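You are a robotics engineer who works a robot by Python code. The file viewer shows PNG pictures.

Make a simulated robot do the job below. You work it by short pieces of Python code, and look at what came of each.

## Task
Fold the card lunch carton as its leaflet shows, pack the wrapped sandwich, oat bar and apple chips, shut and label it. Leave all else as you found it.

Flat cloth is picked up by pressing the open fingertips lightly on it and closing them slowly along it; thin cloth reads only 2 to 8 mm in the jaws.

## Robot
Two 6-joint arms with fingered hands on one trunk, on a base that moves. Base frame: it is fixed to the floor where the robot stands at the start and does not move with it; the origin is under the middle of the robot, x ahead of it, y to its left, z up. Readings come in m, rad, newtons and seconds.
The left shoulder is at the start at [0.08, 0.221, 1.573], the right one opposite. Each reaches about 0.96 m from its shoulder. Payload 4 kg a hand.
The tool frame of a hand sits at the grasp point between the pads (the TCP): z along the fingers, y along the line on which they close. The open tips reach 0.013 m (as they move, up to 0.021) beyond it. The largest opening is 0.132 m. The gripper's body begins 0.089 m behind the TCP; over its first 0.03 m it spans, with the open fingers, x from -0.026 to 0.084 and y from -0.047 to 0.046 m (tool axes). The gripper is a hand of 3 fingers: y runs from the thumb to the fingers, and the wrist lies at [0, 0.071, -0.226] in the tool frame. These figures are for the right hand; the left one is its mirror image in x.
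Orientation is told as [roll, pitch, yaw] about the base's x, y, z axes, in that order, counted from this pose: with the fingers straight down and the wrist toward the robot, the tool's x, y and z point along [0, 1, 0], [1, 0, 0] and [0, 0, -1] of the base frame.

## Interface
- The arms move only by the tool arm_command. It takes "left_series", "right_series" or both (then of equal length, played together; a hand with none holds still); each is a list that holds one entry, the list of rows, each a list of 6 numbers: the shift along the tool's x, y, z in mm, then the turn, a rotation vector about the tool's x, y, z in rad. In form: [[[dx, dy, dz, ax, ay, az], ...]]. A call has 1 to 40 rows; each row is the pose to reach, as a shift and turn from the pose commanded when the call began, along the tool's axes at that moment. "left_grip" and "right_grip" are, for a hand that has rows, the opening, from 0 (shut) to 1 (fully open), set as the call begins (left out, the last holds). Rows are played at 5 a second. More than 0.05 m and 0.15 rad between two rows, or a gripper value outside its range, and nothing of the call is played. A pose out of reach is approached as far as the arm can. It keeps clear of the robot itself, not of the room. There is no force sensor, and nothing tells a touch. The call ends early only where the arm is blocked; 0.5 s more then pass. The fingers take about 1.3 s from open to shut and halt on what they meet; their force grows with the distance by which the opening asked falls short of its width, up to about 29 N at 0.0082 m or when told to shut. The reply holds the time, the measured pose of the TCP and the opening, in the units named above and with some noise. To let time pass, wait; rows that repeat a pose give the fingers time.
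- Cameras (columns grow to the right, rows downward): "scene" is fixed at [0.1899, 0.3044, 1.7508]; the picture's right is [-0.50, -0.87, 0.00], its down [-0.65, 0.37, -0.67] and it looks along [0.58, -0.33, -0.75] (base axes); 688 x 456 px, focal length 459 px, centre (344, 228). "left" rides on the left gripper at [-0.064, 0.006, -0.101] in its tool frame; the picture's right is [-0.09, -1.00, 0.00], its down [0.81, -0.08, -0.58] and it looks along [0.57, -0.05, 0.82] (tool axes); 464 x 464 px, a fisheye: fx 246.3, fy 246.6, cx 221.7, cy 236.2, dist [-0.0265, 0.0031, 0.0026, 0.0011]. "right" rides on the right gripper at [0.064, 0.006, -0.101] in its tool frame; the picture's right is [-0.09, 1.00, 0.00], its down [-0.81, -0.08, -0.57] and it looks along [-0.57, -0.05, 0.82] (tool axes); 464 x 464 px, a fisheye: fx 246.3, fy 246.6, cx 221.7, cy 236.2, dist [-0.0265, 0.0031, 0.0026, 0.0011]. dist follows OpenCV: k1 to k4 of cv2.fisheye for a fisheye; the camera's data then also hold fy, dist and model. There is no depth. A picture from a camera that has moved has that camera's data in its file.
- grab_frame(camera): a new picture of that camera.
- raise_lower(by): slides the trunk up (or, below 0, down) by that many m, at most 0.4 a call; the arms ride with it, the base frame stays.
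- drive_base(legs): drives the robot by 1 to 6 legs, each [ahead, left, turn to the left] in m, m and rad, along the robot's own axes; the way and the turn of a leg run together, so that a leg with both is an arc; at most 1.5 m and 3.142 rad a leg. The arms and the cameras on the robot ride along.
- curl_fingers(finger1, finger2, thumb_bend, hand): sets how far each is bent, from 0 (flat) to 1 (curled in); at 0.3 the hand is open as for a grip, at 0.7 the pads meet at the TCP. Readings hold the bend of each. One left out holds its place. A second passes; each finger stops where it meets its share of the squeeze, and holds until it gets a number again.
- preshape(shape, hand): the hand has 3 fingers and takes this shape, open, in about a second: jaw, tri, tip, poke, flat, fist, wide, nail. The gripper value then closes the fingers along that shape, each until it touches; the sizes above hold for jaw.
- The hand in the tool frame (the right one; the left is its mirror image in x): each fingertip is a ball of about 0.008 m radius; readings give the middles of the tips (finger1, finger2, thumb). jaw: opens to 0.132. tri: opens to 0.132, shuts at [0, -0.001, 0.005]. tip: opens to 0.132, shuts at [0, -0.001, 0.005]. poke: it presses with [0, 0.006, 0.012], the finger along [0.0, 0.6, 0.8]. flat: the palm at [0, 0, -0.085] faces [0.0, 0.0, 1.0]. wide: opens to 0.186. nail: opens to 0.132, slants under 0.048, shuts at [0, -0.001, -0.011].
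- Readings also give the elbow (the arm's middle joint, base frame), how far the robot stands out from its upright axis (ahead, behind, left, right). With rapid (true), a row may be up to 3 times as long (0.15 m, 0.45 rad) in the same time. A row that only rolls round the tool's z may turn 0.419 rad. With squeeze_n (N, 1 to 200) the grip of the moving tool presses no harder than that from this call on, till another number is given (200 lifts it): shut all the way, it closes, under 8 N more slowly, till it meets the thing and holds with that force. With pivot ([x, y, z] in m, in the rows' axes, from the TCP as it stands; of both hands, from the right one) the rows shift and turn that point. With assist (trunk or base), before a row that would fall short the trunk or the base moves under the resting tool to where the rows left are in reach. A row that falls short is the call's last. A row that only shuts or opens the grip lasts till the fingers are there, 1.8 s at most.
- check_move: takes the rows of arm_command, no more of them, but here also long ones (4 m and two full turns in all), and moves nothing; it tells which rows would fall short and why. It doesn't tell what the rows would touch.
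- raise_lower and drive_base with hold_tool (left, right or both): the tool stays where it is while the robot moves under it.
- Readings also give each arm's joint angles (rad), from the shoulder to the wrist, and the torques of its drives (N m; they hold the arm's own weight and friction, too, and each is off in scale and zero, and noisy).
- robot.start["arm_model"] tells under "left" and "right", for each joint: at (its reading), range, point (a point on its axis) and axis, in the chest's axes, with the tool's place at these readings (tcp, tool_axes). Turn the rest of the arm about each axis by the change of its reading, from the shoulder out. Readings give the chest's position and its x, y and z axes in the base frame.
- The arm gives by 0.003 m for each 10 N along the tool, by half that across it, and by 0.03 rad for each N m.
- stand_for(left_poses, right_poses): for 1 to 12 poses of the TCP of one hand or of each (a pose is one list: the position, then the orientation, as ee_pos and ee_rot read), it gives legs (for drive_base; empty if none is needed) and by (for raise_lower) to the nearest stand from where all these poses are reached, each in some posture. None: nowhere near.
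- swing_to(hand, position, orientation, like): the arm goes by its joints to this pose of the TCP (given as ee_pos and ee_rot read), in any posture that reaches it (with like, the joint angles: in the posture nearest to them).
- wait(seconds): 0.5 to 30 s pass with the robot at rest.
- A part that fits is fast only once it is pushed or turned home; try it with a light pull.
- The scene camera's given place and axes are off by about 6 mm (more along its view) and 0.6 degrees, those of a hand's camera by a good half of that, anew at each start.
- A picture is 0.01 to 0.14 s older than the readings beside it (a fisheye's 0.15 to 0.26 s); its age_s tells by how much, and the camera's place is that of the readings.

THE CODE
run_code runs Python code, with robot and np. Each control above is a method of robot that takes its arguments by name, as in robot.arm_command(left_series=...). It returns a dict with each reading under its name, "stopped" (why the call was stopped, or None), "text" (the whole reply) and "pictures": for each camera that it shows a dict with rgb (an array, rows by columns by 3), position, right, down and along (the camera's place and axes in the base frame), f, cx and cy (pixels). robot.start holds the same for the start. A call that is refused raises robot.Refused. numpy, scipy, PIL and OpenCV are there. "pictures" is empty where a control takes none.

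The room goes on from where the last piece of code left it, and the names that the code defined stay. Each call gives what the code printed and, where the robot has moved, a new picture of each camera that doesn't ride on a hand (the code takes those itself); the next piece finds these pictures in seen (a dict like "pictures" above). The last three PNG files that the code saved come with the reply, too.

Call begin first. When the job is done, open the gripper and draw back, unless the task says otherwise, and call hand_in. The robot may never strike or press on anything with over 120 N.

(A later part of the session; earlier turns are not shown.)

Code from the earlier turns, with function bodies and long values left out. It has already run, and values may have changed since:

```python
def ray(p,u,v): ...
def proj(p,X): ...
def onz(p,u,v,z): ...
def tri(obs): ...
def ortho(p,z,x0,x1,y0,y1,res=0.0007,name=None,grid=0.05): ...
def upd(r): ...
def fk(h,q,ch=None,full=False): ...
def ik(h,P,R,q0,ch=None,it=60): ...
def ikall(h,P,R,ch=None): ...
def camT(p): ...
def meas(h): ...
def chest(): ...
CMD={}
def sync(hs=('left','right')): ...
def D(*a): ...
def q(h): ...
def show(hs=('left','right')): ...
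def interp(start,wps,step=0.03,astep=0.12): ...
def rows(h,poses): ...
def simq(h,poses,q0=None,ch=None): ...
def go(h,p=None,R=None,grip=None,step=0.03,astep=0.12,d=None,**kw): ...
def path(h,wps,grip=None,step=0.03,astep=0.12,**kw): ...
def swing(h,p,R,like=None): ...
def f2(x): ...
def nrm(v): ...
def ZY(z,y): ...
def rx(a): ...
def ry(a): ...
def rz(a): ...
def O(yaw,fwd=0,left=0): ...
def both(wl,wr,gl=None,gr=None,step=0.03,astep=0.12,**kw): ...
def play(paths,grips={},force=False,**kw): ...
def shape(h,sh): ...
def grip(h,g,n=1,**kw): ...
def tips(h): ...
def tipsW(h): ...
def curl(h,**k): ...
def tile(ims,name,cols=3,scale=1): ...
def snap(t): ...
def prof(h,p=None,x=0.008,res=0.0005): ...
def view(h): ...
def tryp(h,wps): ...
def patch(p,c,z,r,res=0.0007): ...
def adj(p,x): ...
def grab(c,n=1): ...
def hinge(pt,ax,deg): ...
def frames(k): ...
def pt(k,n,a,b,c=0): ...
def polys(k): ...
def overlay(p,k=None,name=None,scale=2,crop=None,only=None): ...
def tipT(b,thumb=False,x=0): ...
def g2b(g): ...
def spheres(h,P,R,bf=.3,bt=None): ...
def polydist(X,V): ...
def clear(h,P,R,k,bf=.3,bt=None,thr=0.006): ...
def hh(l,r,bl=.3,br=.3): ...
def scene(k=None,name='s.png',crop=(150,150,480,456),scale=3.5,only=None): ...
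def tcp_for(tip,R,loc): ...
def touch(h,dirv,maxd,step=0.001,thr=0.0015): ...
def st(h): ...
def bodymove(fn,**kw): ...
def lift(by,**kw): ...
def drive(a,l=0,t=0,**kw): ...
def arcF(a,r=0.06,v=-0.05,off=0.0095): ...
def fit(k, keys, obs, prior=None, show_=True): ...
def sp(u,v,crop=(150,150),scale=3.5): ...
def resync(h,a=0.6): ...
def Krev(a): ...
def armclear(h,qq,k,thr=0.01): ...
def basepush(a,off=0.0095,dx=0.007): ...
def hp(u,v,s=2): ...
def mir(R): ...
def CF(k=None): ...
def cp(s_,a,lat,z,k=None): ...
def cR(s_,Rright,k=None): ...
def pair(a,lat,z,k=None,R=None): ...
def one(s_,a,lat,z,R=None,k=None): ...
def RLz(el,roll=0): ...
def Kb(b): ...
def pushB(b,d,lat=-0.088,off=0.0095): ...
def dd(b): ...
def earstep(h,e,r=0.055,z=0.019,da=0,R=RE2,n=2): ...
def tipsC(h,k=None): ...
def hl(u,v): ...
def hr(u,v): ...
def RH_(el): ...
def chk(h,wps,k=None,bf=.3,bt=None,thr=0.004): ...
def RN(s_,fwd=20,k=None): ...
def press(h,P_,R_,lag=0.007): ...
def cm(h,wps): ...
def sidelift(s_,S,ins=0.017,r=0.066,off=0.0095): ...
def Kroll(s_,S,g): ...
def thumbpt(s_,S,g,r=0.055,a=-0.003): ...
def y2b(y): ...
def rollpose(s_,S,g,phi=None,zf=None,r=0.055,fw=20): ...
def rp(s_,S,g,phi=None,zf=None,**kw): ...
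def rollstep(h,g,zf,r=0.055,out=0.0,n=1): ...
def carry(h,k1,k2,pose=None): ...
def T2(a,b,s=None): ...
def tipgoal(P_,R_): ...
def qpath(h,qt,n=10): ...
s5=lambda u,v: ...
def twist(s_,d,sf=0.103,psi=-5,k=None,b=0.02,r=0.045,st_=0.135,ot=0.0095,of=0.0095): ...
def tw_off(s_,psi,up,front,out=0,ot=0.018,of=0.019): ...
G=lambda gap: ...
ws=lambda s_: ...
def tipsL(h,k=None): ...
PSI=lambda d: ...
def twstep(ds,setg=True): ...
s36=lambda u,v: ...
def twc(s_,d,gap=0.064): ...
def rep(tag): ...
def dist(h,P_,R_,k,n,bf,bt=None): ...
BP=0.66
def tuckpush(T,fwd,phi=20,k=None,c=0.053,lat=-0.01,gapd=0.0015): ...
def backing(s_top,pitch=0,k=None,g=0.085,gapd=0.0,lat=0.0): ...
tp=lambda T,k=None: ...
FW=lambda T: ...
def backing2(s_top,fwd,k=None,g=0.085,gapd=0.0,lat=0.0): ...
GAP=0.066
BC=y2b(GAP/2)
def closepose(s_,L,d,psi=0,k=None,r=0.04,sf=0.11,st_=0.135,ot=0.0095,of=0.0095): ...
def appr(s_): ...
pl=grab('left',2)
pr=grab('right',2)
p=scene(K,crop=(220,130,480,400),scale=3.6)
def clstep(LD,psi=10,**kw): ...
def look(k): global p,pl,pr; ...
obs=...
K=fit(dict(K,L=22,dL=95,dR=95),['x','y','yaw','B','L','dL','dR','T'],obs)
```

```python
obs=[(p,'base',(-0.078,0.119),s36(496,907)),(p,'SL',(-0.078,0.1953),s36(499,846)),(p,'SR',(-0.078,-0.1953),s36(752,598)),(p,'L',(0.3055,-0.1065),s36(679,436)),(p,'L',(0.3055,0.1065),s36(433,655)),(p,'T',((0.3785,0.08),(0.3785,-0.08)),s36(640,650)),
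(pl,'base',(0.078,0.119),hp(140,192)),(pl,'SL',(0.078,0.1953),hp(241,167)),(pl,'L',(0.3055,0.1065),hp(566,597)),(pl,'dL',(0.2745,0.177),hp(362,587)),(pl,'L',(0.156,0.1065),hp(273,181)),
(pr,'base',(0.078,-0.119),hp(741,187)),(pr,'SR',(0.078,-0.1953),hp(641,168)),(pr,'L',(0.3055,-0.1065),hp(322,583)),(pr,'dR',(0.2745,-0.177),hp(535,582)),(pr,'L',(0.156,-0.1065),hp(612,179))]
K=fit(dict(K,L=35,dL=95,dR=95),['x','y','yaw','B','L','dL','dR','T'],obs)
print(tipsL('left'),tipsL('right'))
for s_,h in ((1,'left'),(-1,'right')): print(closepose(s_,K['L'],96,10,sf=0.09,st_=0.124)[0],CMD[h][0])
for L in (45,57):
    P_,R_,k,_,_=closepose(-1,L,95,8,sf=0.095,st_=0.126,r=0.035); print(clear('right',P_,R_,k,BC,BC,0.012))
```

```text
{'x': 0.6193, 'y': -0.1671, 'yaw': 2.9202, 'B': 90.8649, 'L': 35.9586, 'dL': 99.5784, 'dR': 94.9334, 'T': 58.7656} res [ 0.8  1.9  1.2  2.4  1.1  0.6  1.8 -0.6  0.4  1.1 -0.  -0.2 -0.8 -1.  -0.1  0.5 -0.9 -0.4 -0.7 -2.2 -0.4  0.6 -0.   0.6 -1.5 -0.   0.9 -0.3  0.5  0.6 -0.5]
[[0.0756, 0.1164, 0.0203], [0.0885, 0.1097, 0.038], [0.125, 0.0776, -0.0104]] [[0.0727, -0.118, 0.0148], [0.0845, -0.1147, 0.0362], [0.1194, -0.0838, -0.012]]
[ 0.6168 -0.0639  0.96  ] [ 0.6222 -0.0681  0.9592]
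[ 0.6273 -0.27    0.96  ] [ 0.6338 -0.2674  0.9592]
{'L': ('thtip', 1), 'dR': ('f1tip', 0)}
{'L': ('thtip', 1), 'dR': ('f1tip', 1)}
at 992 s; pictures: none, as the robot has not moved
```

```python
def withlid(h,L1,k=None,pose=None):
    k=k or K; f0=frames(k)['L']; f1=frames(dict(k,L=L1))['L']; M=f1@np.linalg.inv(f0); P_,R_=pose or CMD[h]
    return M[:3,:3]@P_+M[:3,3],M[:3,:3]@R_
Ls=(41,46,51,56)
wl=[withlid('left',L) for L in Ls]; wr=[withlid('right',L) for L in Ls]
for h,w in (('left',wl),('right',wr)): print(clear(h,*w[-1],dict(K,L=56),BC,BC,0.012),simq(h,w)[0][-1].round(2),simq(h,w)[1])
both(wl,wr,step=0.005,astep=0.05)
print(tipsL('left',dict(K,L=56)),tipsL('right',dict(K,L=56)))
look(dict(K,L=56))
```

```text
{'L': ('thtip', 3), 'SL': ('f2d', 10), 'aL': ('f2d', 10), 'bL': ('f2tip', 11), 'dL': ('f2tip', 1)} [ 0.27  0.11  0.    0.94  1.7  -1.76  0.68] 1.294755475107843e-05
{'L': ('thtip', 4), 'SR': ('f2d', 11), 'aR': ('f2d', 11), 'bR': ('f2tip', 11), 'dR': ('f2tip', 1)} [ 0.3   0.09  0.    0.98  1.69 -1.76  0.69] 1.1092414148093039e-05
left p [ 0.5982 -0.0702  0.9314] rpy [-41.9  55.2  72.3] err mm [-1.2 -0.9  0. ] w 0.0512 q [ 0.27  0.09  0.    0.98  1.7  -1.76  0.69]
right p [ 0.6111 -0.2684  0.9321] rpy [ 41.1  54.8 -66.3] err mm [0.1 0.2 0.2] w 0.048 q [ 0.3   0.07  0.    1.01  1.7  -1.75  0.7 ]
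[[0.0741, 0.1147, 0.0187], [0.0873, 0.1089, 0.0379], [0.1228, 0.0784, -0.0099]] [[0.0722, -0.1169, 0.0152], [0.0825, -0.1128, 0.0372], [0.1182, -0.0826, -0.0104]]
at 995 s; pictures: scene, l.png, r.png, s.png
```

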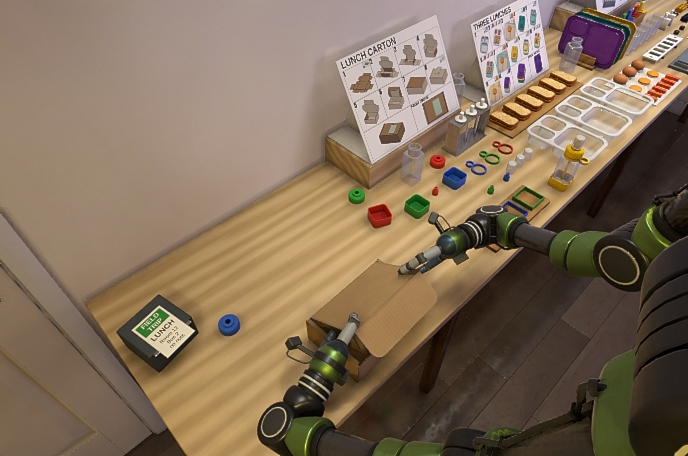

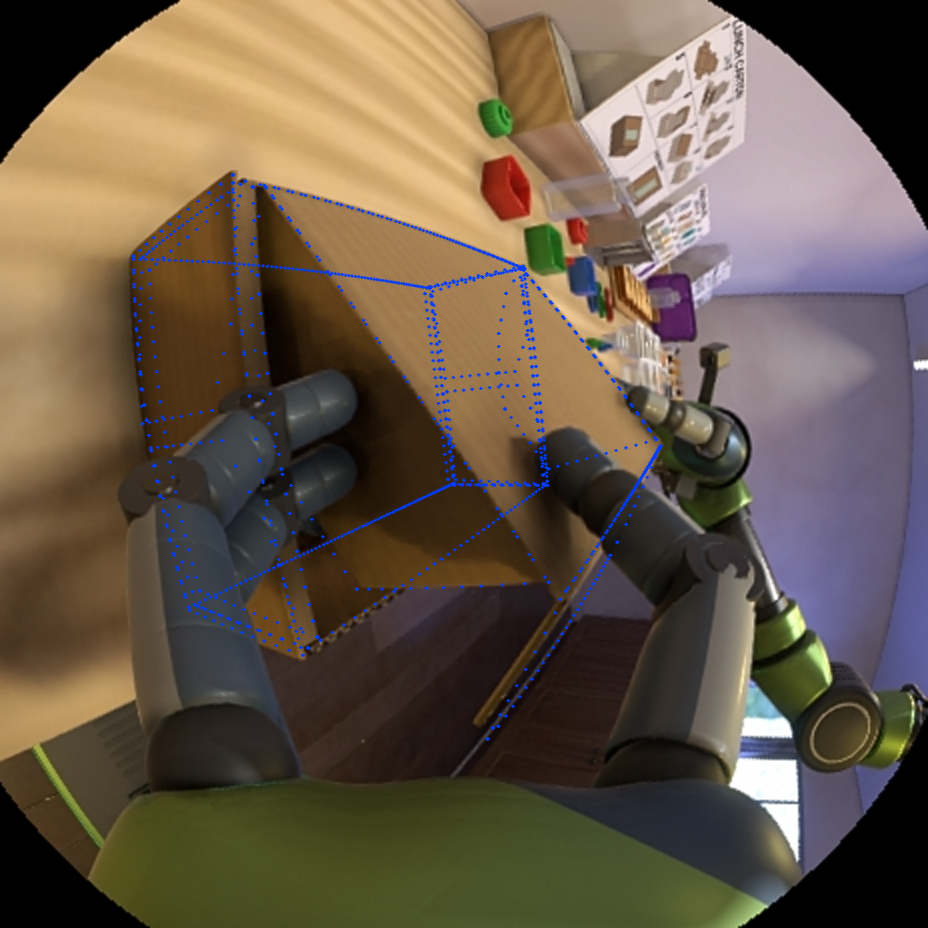

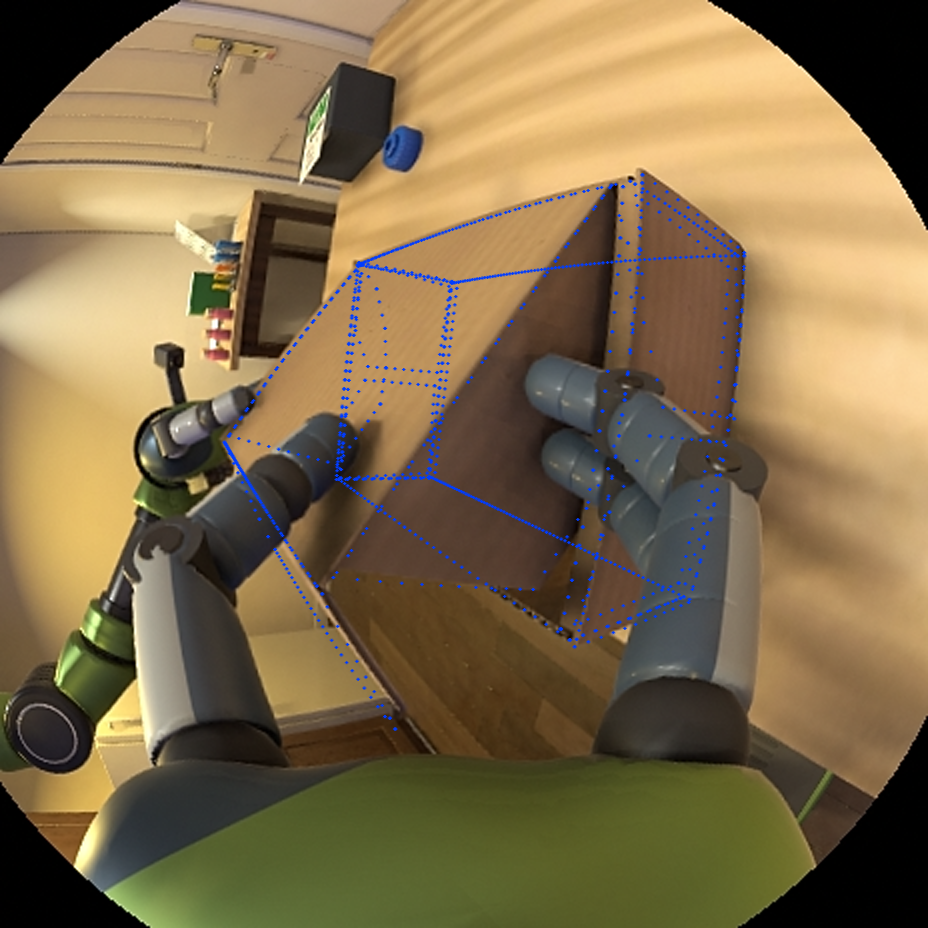

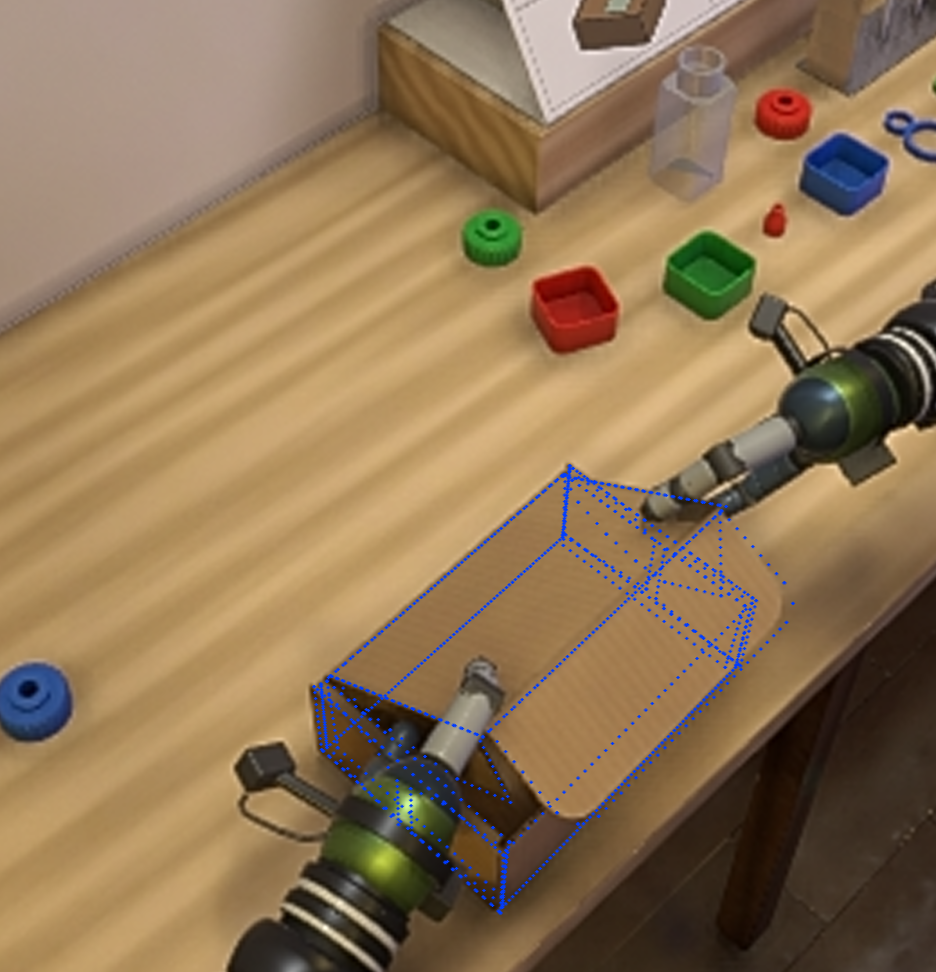

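```python
K.update(L=56,T=67,dL=90,dR=90)
W={}
for s_,h in ((1,'left'),(-1,'right')):
    P_,R_=CMD[h]; loc=np.array([0,-GAP/2,0.0045]); Pt=P_+R_@loc; Rn=cR(s_,O(-90,25,18))
    W[h]=[(Pt-R2_@loc,R2_) for _,R2_ in interp((P_,R_),[(P_,Rn)],1,0.08)]
    chk(h,W[h],K,BC,BC,0.006)
n=max(len(W['left']),len(W['right'])); print(len(W['left']),len(W['right']))
both(W['left'],W['right'],step=0.01,astep=0.09)
print(tipsL('left'),tipsL('right'))
wl=[withlid('left',50)]; wr=[withlid('right',50)]
both(wl,wr,step=0.004,quiet=True); robot.wait(seconds=1.0)
look(K)
```

```text
left ik 0.0 [ 0.06 -0.16  0.    1.72  1.07 -1.3   1.23] min q2 -0.16 {'L': ('thtip', 3), 'dL': ('f2tip', -1)}
right ik 0.0 [ 0.07 -0.18  0.    1.74  1.07 -1.28  1.24] min q2 -0.18 {'L': ('thtip', 4), 'dR': ('f2tip', 2)}
9 9
left p [ 0.5911 -0.0593  0.9502] rpy [-24.9  18.2  93.1] err mm [-1.  -0.9  0. ] w 0.0574 q [ 0.06 -0.17  0.    1.74  1.08 -1.3   1.24]
right p [ 0.606  -0.28    0.9511] rpy [ 24.9  18.  -87.1] err mm [1.5 0.1 0.6] w 0.0476 q [ 0.07 -0.19  0.    1.76  1.07 -1.28  1.25]
[[0.1039, 0.1409, -0.003], [0.1169, 0.1364, 0.0164], [0.122, 0.0719, -0.0108]] [[0.1007, -0.1433, -0.0063], [0.1126, -0.1437, 0.0153], [0.1196, -0.0837, -0.0131]]
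at 999 s; pictures: scene, l.png, r.png, s.png
```

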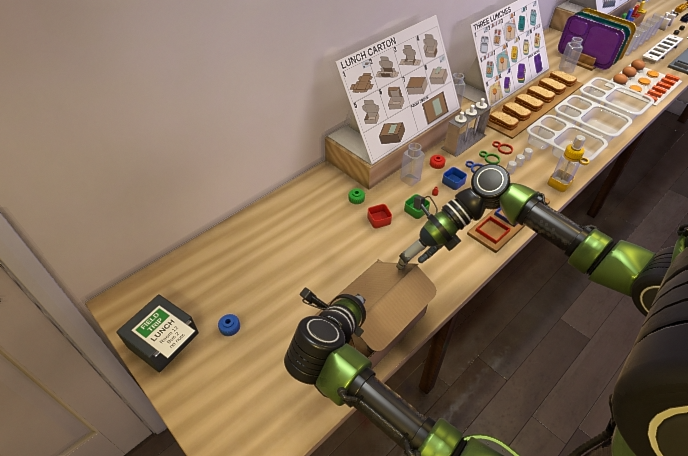

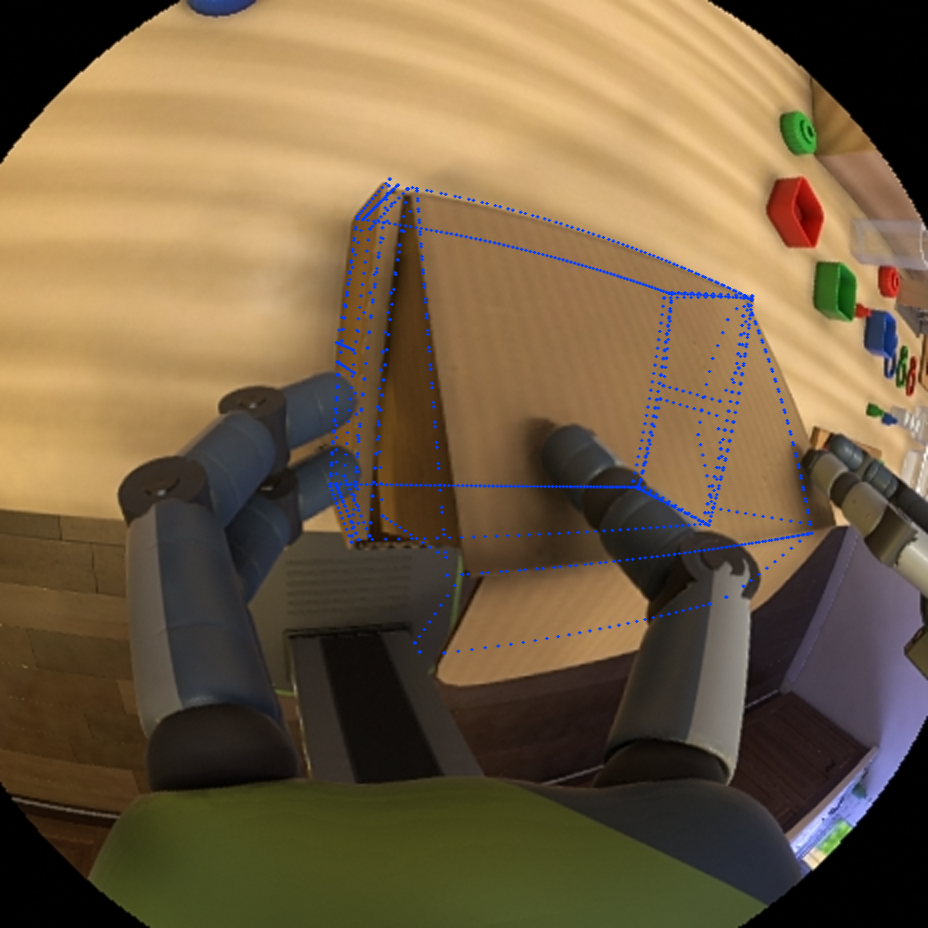

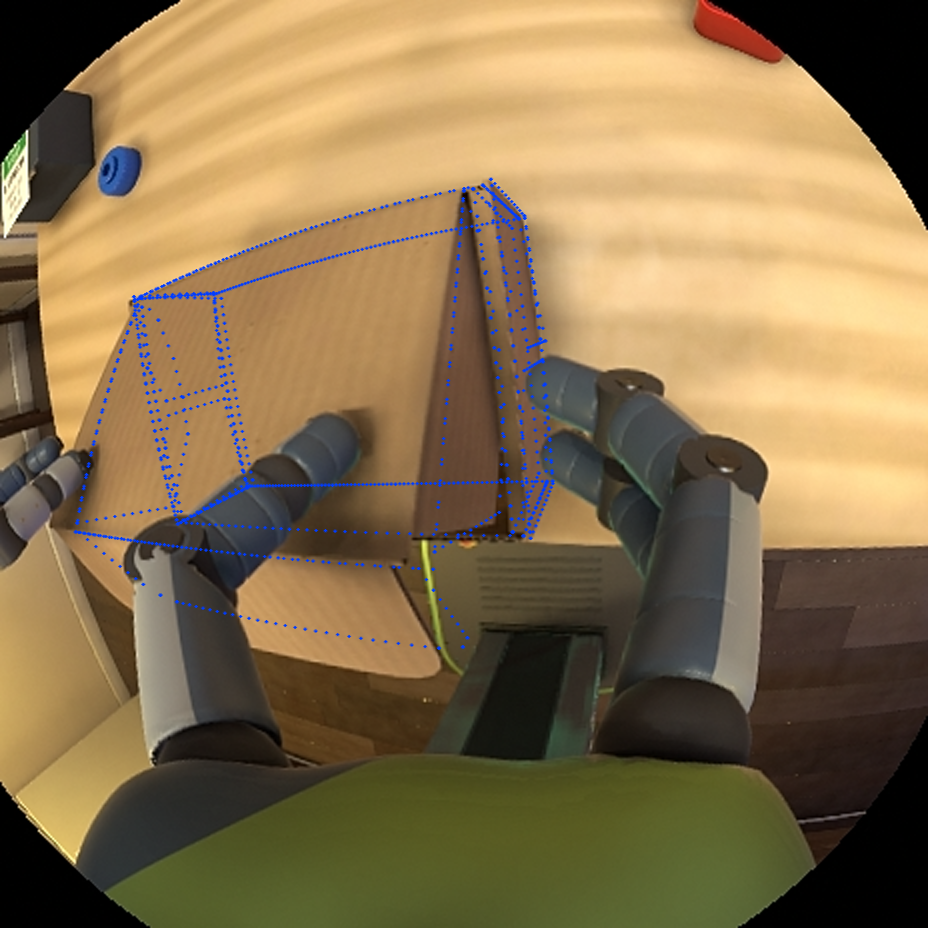

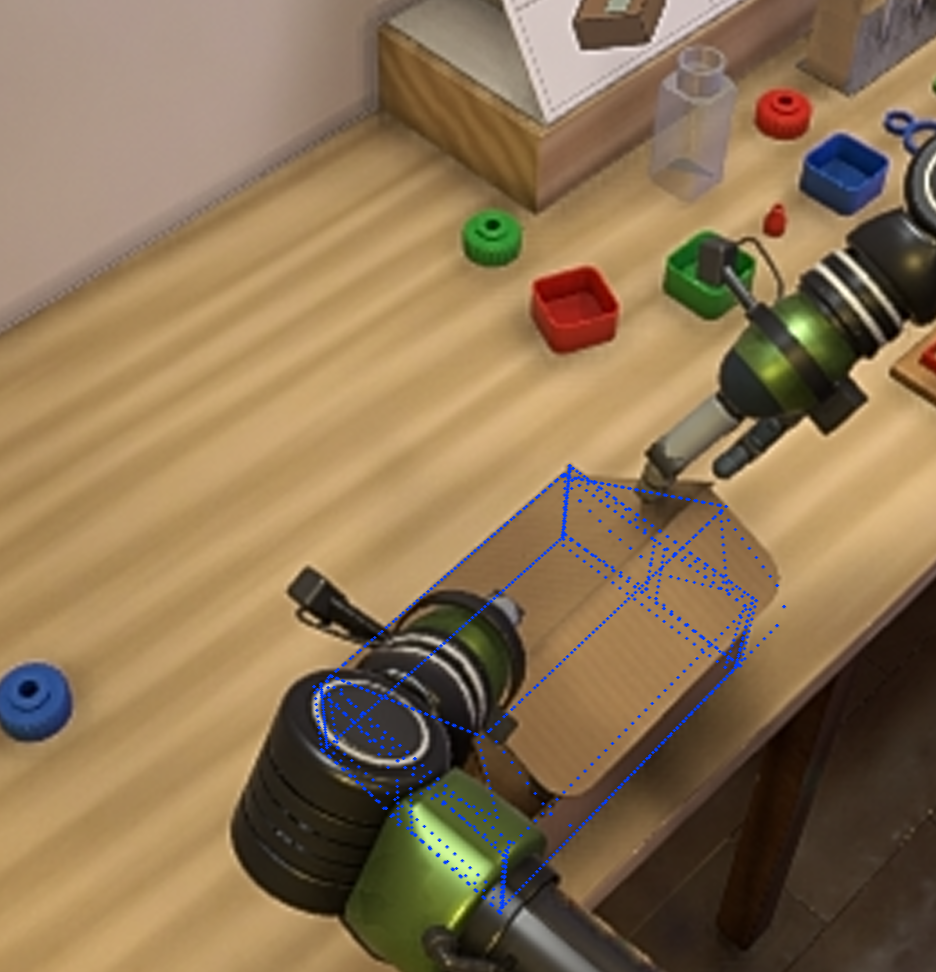

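```python
K.update(L=50.5)
def poke(h,k,n,a,b,R,bend=BP,gapd=0.0015):
    loc=tipT(bend,False,0)
    f=lambda off: tcp_for(pt(k,n,a,b,-off),R,loc)
    off=0.06
    while off>0.005 and dist(h,f(off),R,k,n,bend)[0]>gapd: off-=0.0005
    return f(off),R
RH=cR(-1,O(-90,12,25)); RP=cR(1,O(-90,42,22))
hold=lambda L,k=None,s=0.118,gapd=0.0015: poke('right',dict(k or K,L=L),'L',0.156+s,-0.03,RH,gapd=gapd)
push=lambda L,T,c=0.05,k=None,gapd=0.0015: poke('left',dict(k or K,L=L,T=T),'T',0.3055+c,0.025,RP,gapd=gapd)
print(hh(CMD['left'],hold(50.5),BC,BP))
for L,T,c in ((56,60,0.05),(56,80,0.05),(57,106,0.05),(62,106,0.046),(68,105,0.036)):
    A=push(L,T,c); B2=hold(L); k=dict(K,L=L,T=T)
    print(L,T,A[0].round(3),hh(A,B2,BP,BP),clear('left',*A,k,BP,BP,0.012),clear('right',*B2,k,BP,BP,0.008),ik('left',*A,q('left'))[0].round(2),ik('right',*B2,q('right'))[0].round(2))
```

```text
(46, 'thp', 'thp')
56 60 [ 0.516 -0.16   0.96 ] (63, 'thtip', 'f2tip') {'T': ('f2tip', 1)} {'L': ('f2tip', 1)} [-0.41 -0.46  0.    1.85  1.32 -0.61  0.97] [-0.11 -0.03  0.    1.64  1.12 -1.31  1.53]
56 80 [ 0.524 -0.159  0.942] (56, 'thtip', 'f2tip') {'T': ('f1tip', 1)} {'L': ('f2tip', 1)} [-0.4  -0.43  0.    1.77  1.38 -0.61  0.9 ] [-0.11 -0.03  0.    1.64  1.12 -1.31  1.53]
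57 106 [ 0.535 -0.159  0.926] (49, 'thd', 'f2tip') {'T': ('f1tip', 1)} {'L': ('f2tip', 1)} [-0.38 -0.38  0.    1.7   1.43 -0.62  0.83] [-0.12 -0.03  0.    1.64  1.12 -1.3   1.53]
62 106 [ 0.533 -0.159  0.916] (45, 'thd', 'f2tip') {'T': ('f1tip', 1)} {'L': ('f2tip', 1)} [-0.38 -0.38  0.    1.66  1.47 -0.62  0.78] [-0.12 -0.05  0.    1.63  1.13 -1.29  1.51]
68 105 [ 0.53  -0.159  0.91 ] (40, 'thd', 'f2tip') {'T': ('f1tip', 1)} {'L': ('f2tip', 1)} [-0.39 -0.38  0.    1.64  1.5  -0.61  0.75] [-0.12 -0.06  0.    1.61  1.14 -1.28  1.48]
at 999 s; pictures: none, as the robot has not moved
```

```python
go('right',d=[0.008,0,0.022],step=0.01,quiet=True)
curl('right',finger1=BP,finger2=BP,thumb_bend=BP)
w=[hold(50.5,gapd=0.022),hold(50.5,gapd=0.006)]
chk('right',w,K,BP,BP,0.005); path('right',w,step=0.012,quiet=True); resync('right',0.8)
path('right',[hold(52),hold(55.5)],step=0.004)
K.update(L=55.5)
go('left',d=[0.0,0.02,0.03],step=0.012,quiet=True)
curl('left',finger1=BP,finger2=BP,thumb_bend=BP)
A=push(55.5,67,gapd=0.03)
w=[(CMD['left'][0]+np.array([-0.07,0.0,0.01]),cR(1,O(-90,35,20))),A]
chk('left',w,K,BP,BP,0.012); cm('left',w)
print([hh(x,CMD['right'],BP,BP)[0] for x in interp(CMD['left'],w,0.03)])
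look(K)
```

```text
right ik 0.0001 [-0.11 -0.    0.    1.65  1.12 -1.33  1.56] min q2 -0.08 {}
right p [ 0.6052 -0.1857  0.973 ] rpy [ 12.   25.2 -87.2] err mm [-0.7  0.6  1.3] w 0.018 q [-0.12 -0.04  0.    1.66  1.12 -1.31  1.54]
left ik 0.0 [-0.44 -0.5   0.    1.93  1.26 -0.59  1.05] min q2 -0.5 {}
{'stopped': None, 'every row is in reach': '', 'left fingertips at the last pose, as now bent (base frame)': [[0.532, -0.022, 0.976], [0.517, -0.032, 0.961], [0.532, -0.055, 0.981]]}
[77, 89, 105, 90, 79, 74, 74, 75]
at 1010 s; pictures: scene, l.png, r.png, s.png
```

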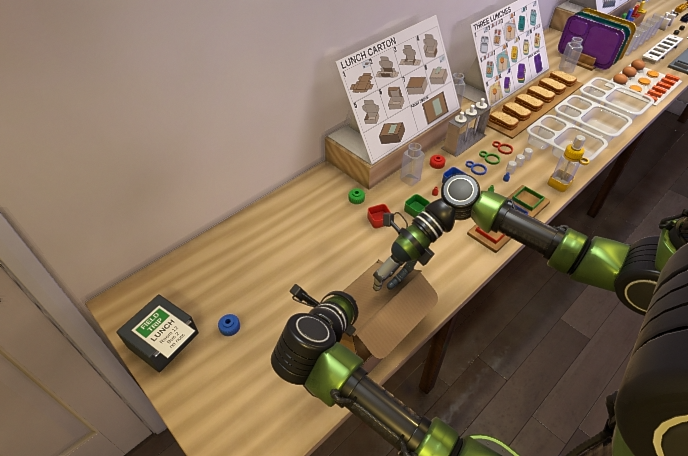

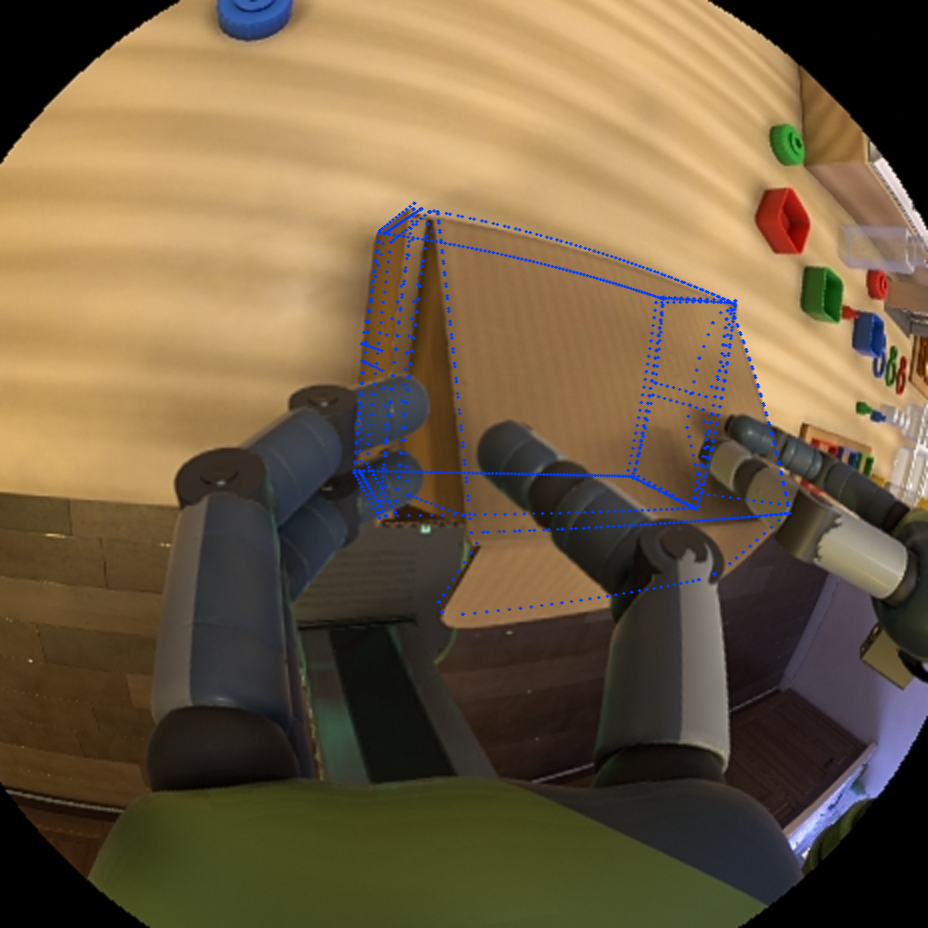

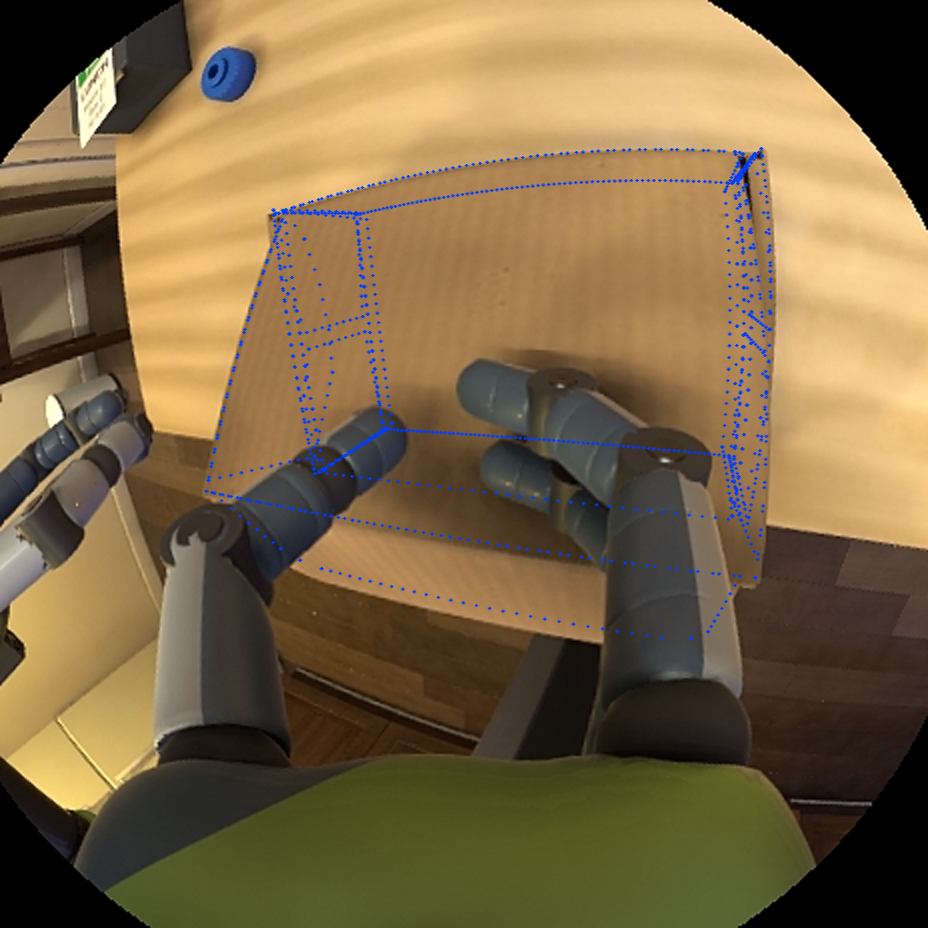

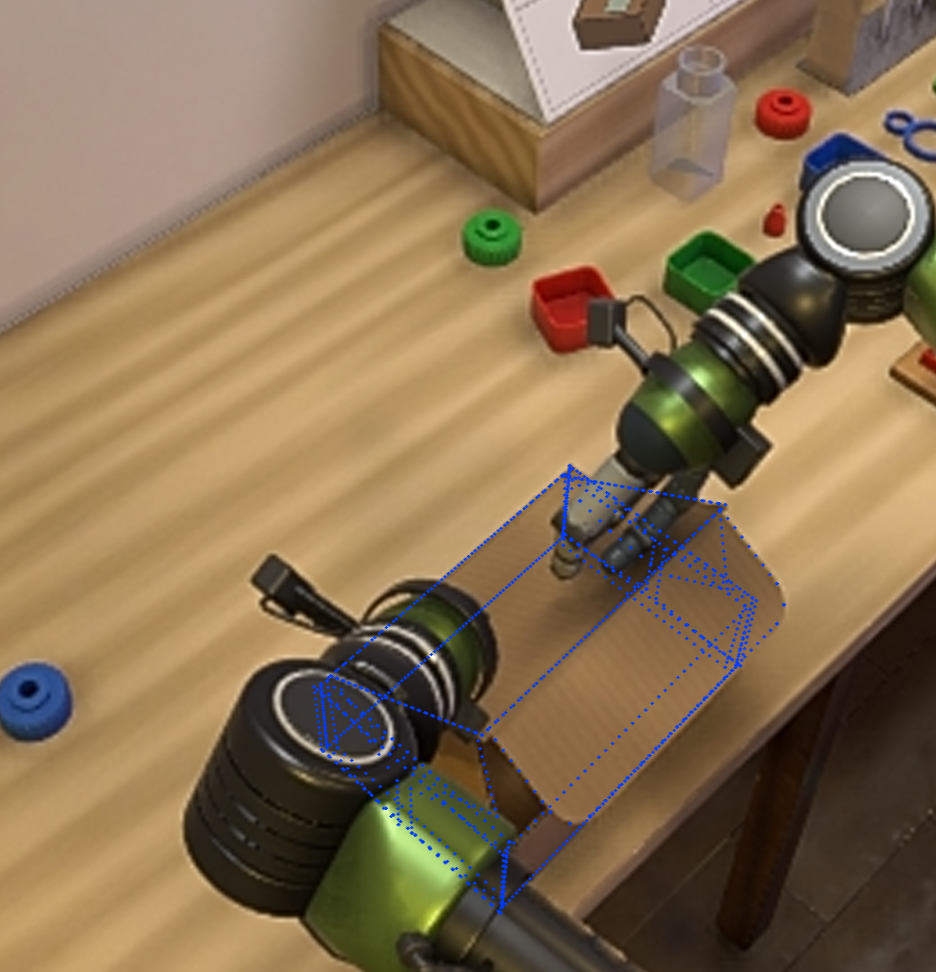

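```python
K.update(x=0.6172,y=-0.1665,L=55,T=65)
w[-1]=push(55,65,gapd=0.025)
path('left',w,step=0.02,quiet=True); resync('left',0.8)
path('left',[push(55,T,0.054) for T in (62,70,78,86,93)],step=0.005)
print(tipsC('left'),tipsC('right'))
look(dict(K,T=93))
```

```text
left p [ 0.5245 -0.1587  0.9359] rpy [-41.9  21.8  93. ] err mm [-1.4 -0.1  1.5] w 0.0187 q [-0.4  -0.43  0.    1.76  1.39 -0.6   0.88]
[[-0.0797, 0.0288, 0.1328], [-0.0971, 0.0219, 0.1173], [-0.089, -0.0033, 0.137]] [[-0.0008, -0.031, 0.1627], [-0.0238, -0.0203, 0.1587], [-0.0132, -0.0023, 0.1747]]
at 1016 s; pictures: scene, l.png, r.png, s.png
```

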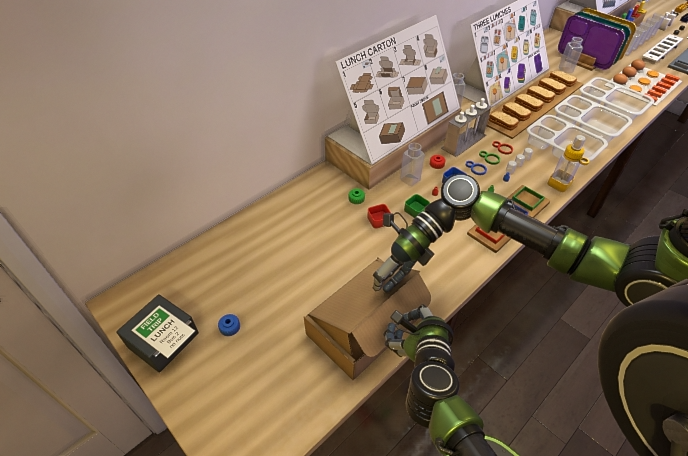

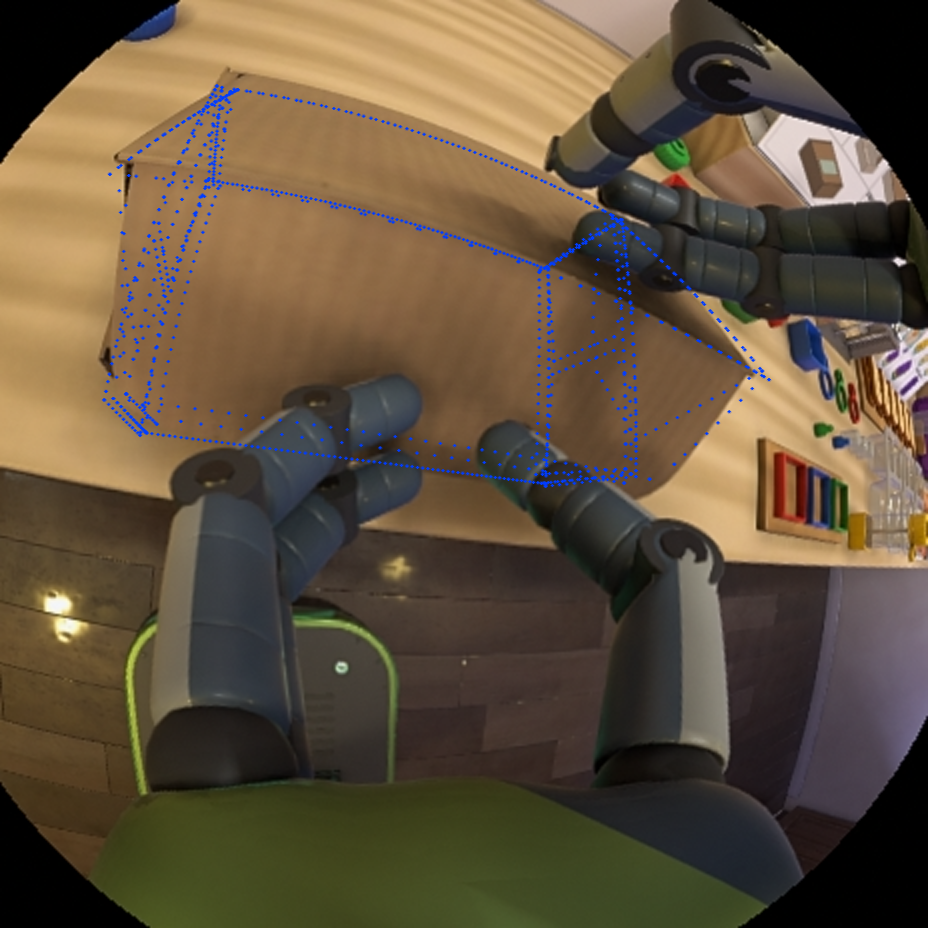

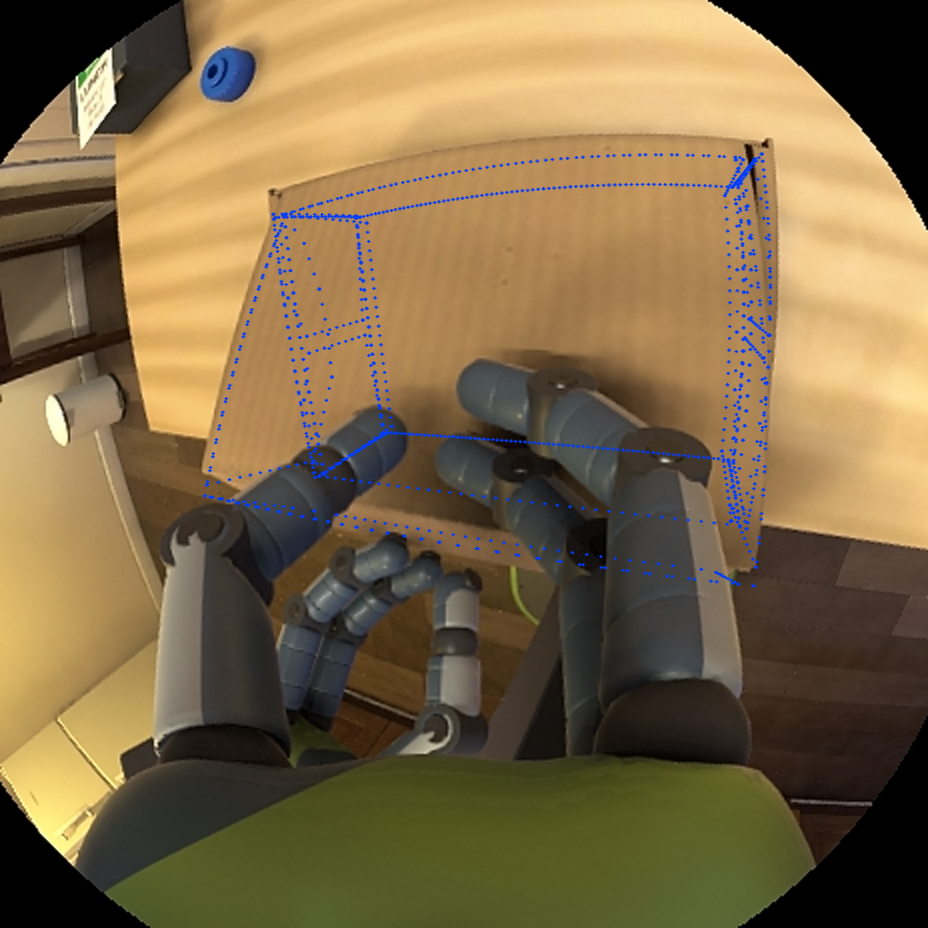

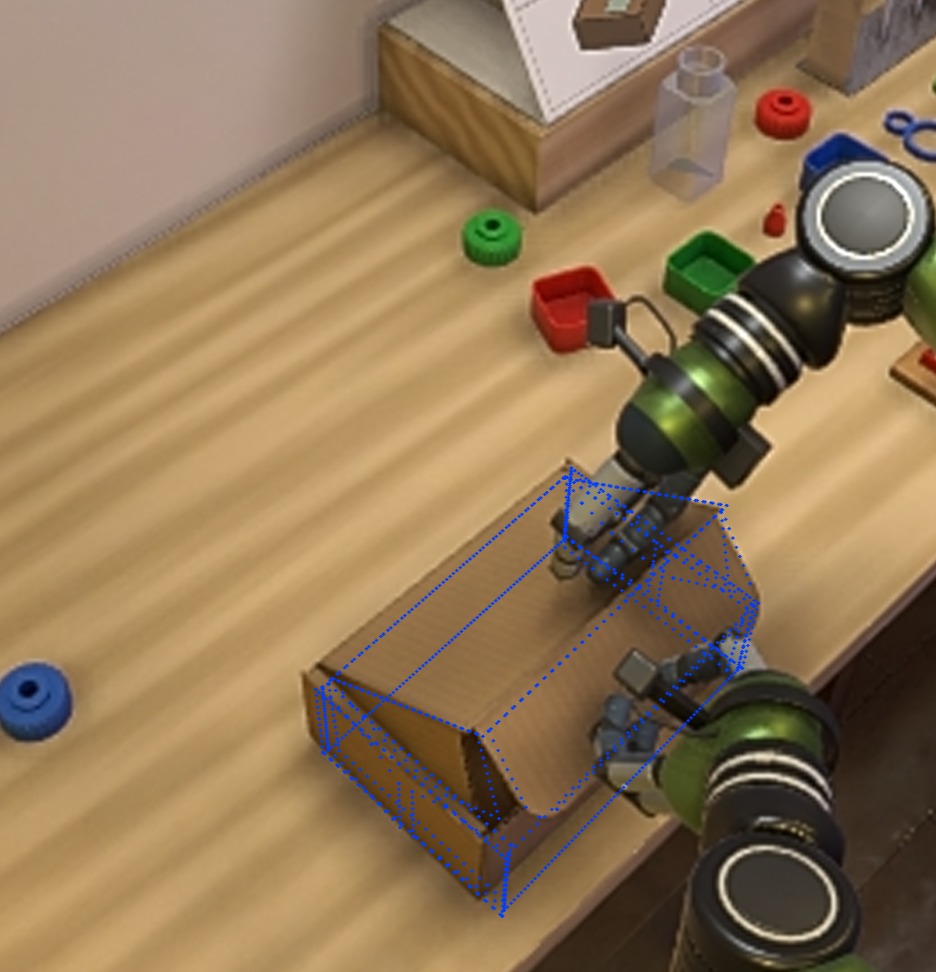

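```python
obs=[(p,'base',(-0.078,0.119),s36(481,895)),(p,'SL',(-0.078,0.1953),s36(484,835)),(p,'SL',(0.078,0.1953),s36(303,675)),(p,'SR',(0.078,-0.1953),s36(569,461)),(p,'L',(0.3055,-0.1065),s36(717,506)),(p,'L',(0.3055,0.1065),s36(466,731)),
(pl,'SL',(0.078,0.1953),hp(228,70)),(pl,'L',(0.3055,0.1065),hp(117,157)),(pl,'L',(0.3055,-0.1065),hp(757,372)),(pl,'T',((0.3785,0.08),(0.3785,-0.08)),hp(200,432)),(pl,'T',((0.3785,0.08),(0.3785,-0.08)),hp(450,480)),
(pr,'SR',(0.078,-0.1953),hp(771,141)),(pr,'SL',(0.078,0.1953),hp(270,191)),(pr,'L',(0.3055,0.1065),hp(204,470)),(pr,'L',(0.3055,-0.1065),hp(751,571)),(pr,'T',((0.3785,0.08),(0.3785,-0.08)),hp(480,560))]
K=fit(dict(K,L=58,T=82),['x','y','yaw','L','T'],obs)
def tipsT(h,k=None):
    f=frames(k or K)['T']; X=(tipsW(h)-f[:3,3])@f[:3,:3]; X[:,0]-=0.3055; return X.round(4).tolist()
print(tipsT('left'),tipsL('right'))
overlay(pl,K,'l.png',2); overlay(p,K,'s.png',3.6,(220,130,480,400))
```

```text
{'x': 0.6261, 'y': -0.1661, 'yaw': 0.977, 'L': 57.1498, 'T': 77.8768} res [ 0.2  2.9  0.3  3.   0.3 -0.5 -0.3  0.2  0.9  0.9  0.4  0.1  1.2  0.5  2.3 -1.6 -0.4  1.4 -2.1  1.6 -2.4  0.6  2.1 -0.   0.3  0.8 -1.6 -1.5  0.7]
[[0.045, 0.0258, -0.0093], [0.0681, 0.0183, -0.0108], [0.0477, -0.0065, -0.0181]] [[0.1153, -0.0313, -0.0261], [0.1329, -0.0213, -0.0104], [0.133, -0.003, -0.0292]]
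at 1016 s; pictures: l.png, s.png
```

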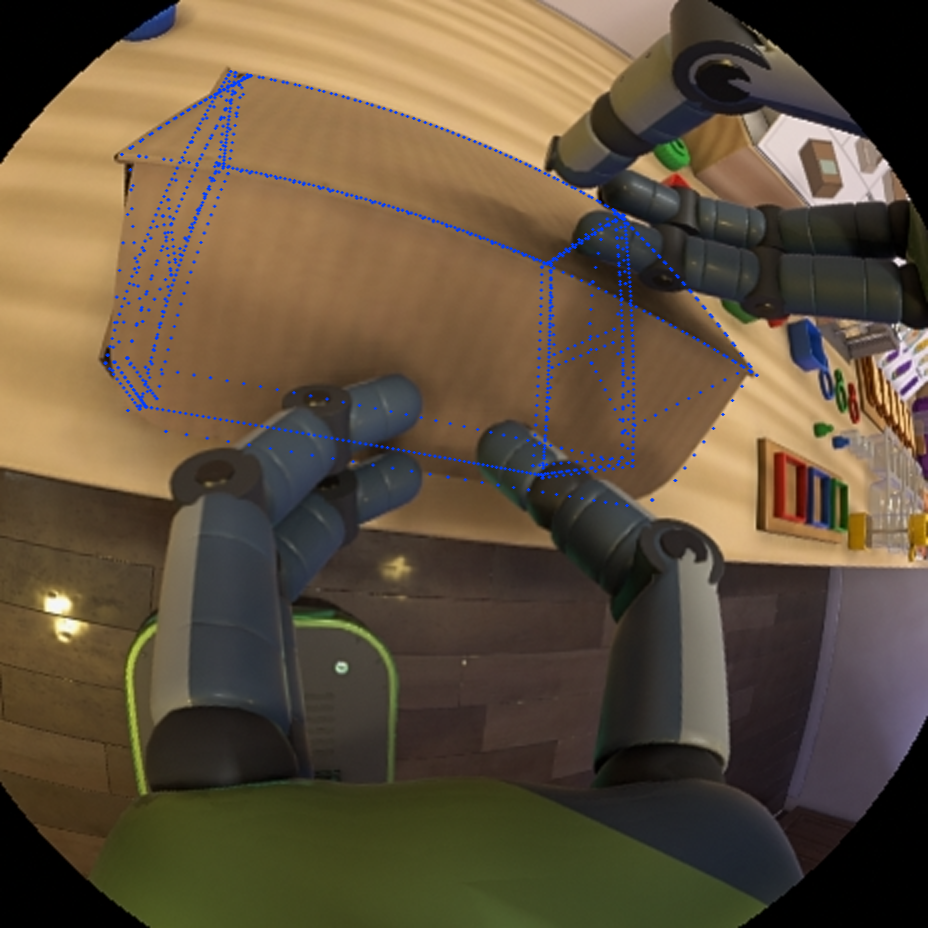

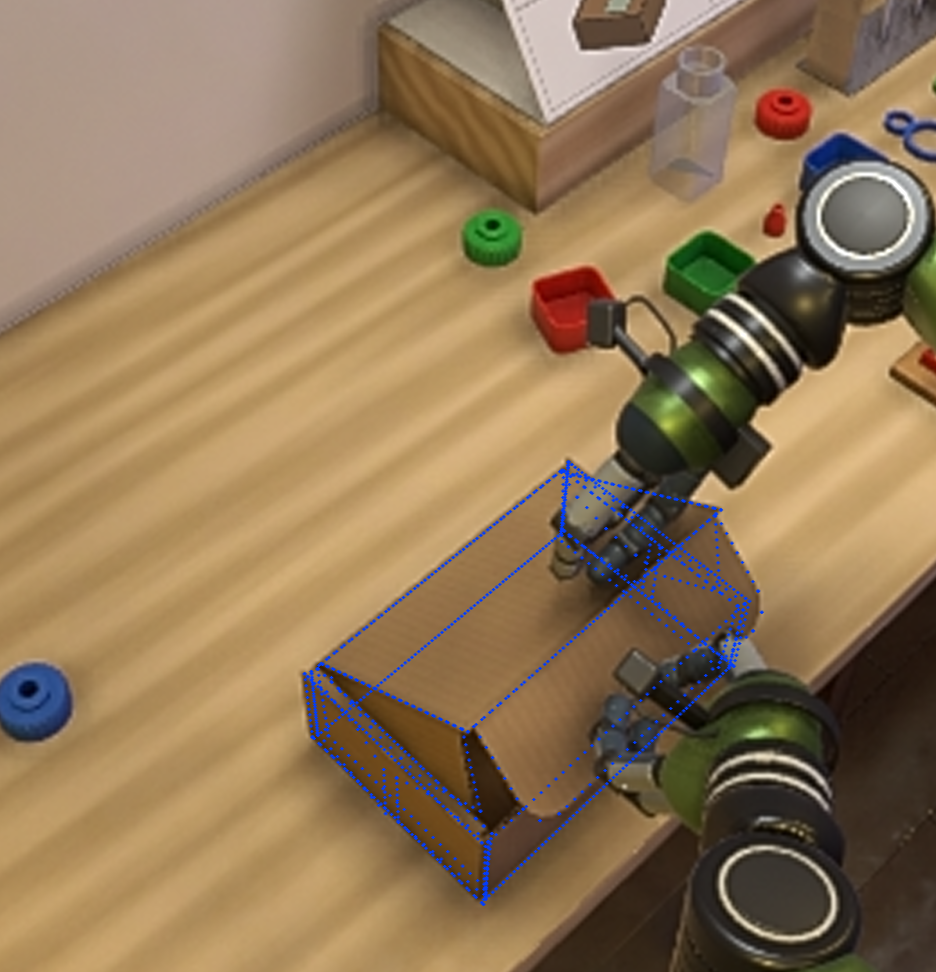

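```python
RP=cR(1,O(-90,42,22)); RH=cR(-1,O(-90,12,25))
w=[push(57,62,0.055,gapd=0.004),push(57,62,0.038,gapd=0.004),push(57,68,0.038),push(57,74,0.038)]
print([hh(x,CMD['right'],BP,BP)[0] for x in w])
path('left',w,step=0.005)
print(tipsT('left',dict(K,T=74)))
go('right',d=[0.01,0,0.016],step=0.003)
look(dict(K,T=74))
```

```text
[64, 51, 48, 46]
left p [ 0.5359 -0.1562  0.9506] rpy [-42.2  21.5  91. ] err mm [-0.7 -1.1 -0.7] w 0.0177 q [-0.35 -0.41  0.    1.8   1.33 -0.7   0.93]
[[0.027, 0.0271, -0.0092], [0.0502, 0.0199, -0.0109], [0.0309, -0.0043, -0.0184]]
right p [ 0.6164 -0.1858  0.9886] rpy [ 11.9  25.2 -87.2] err mm [0.5 0.5 0.9] w 0.018 q [-0.11 -0.01  0.    1.68  1.12 -1.33  1.58]
at 1021 s; pictures: scene, l.png, r.png, s.png
```

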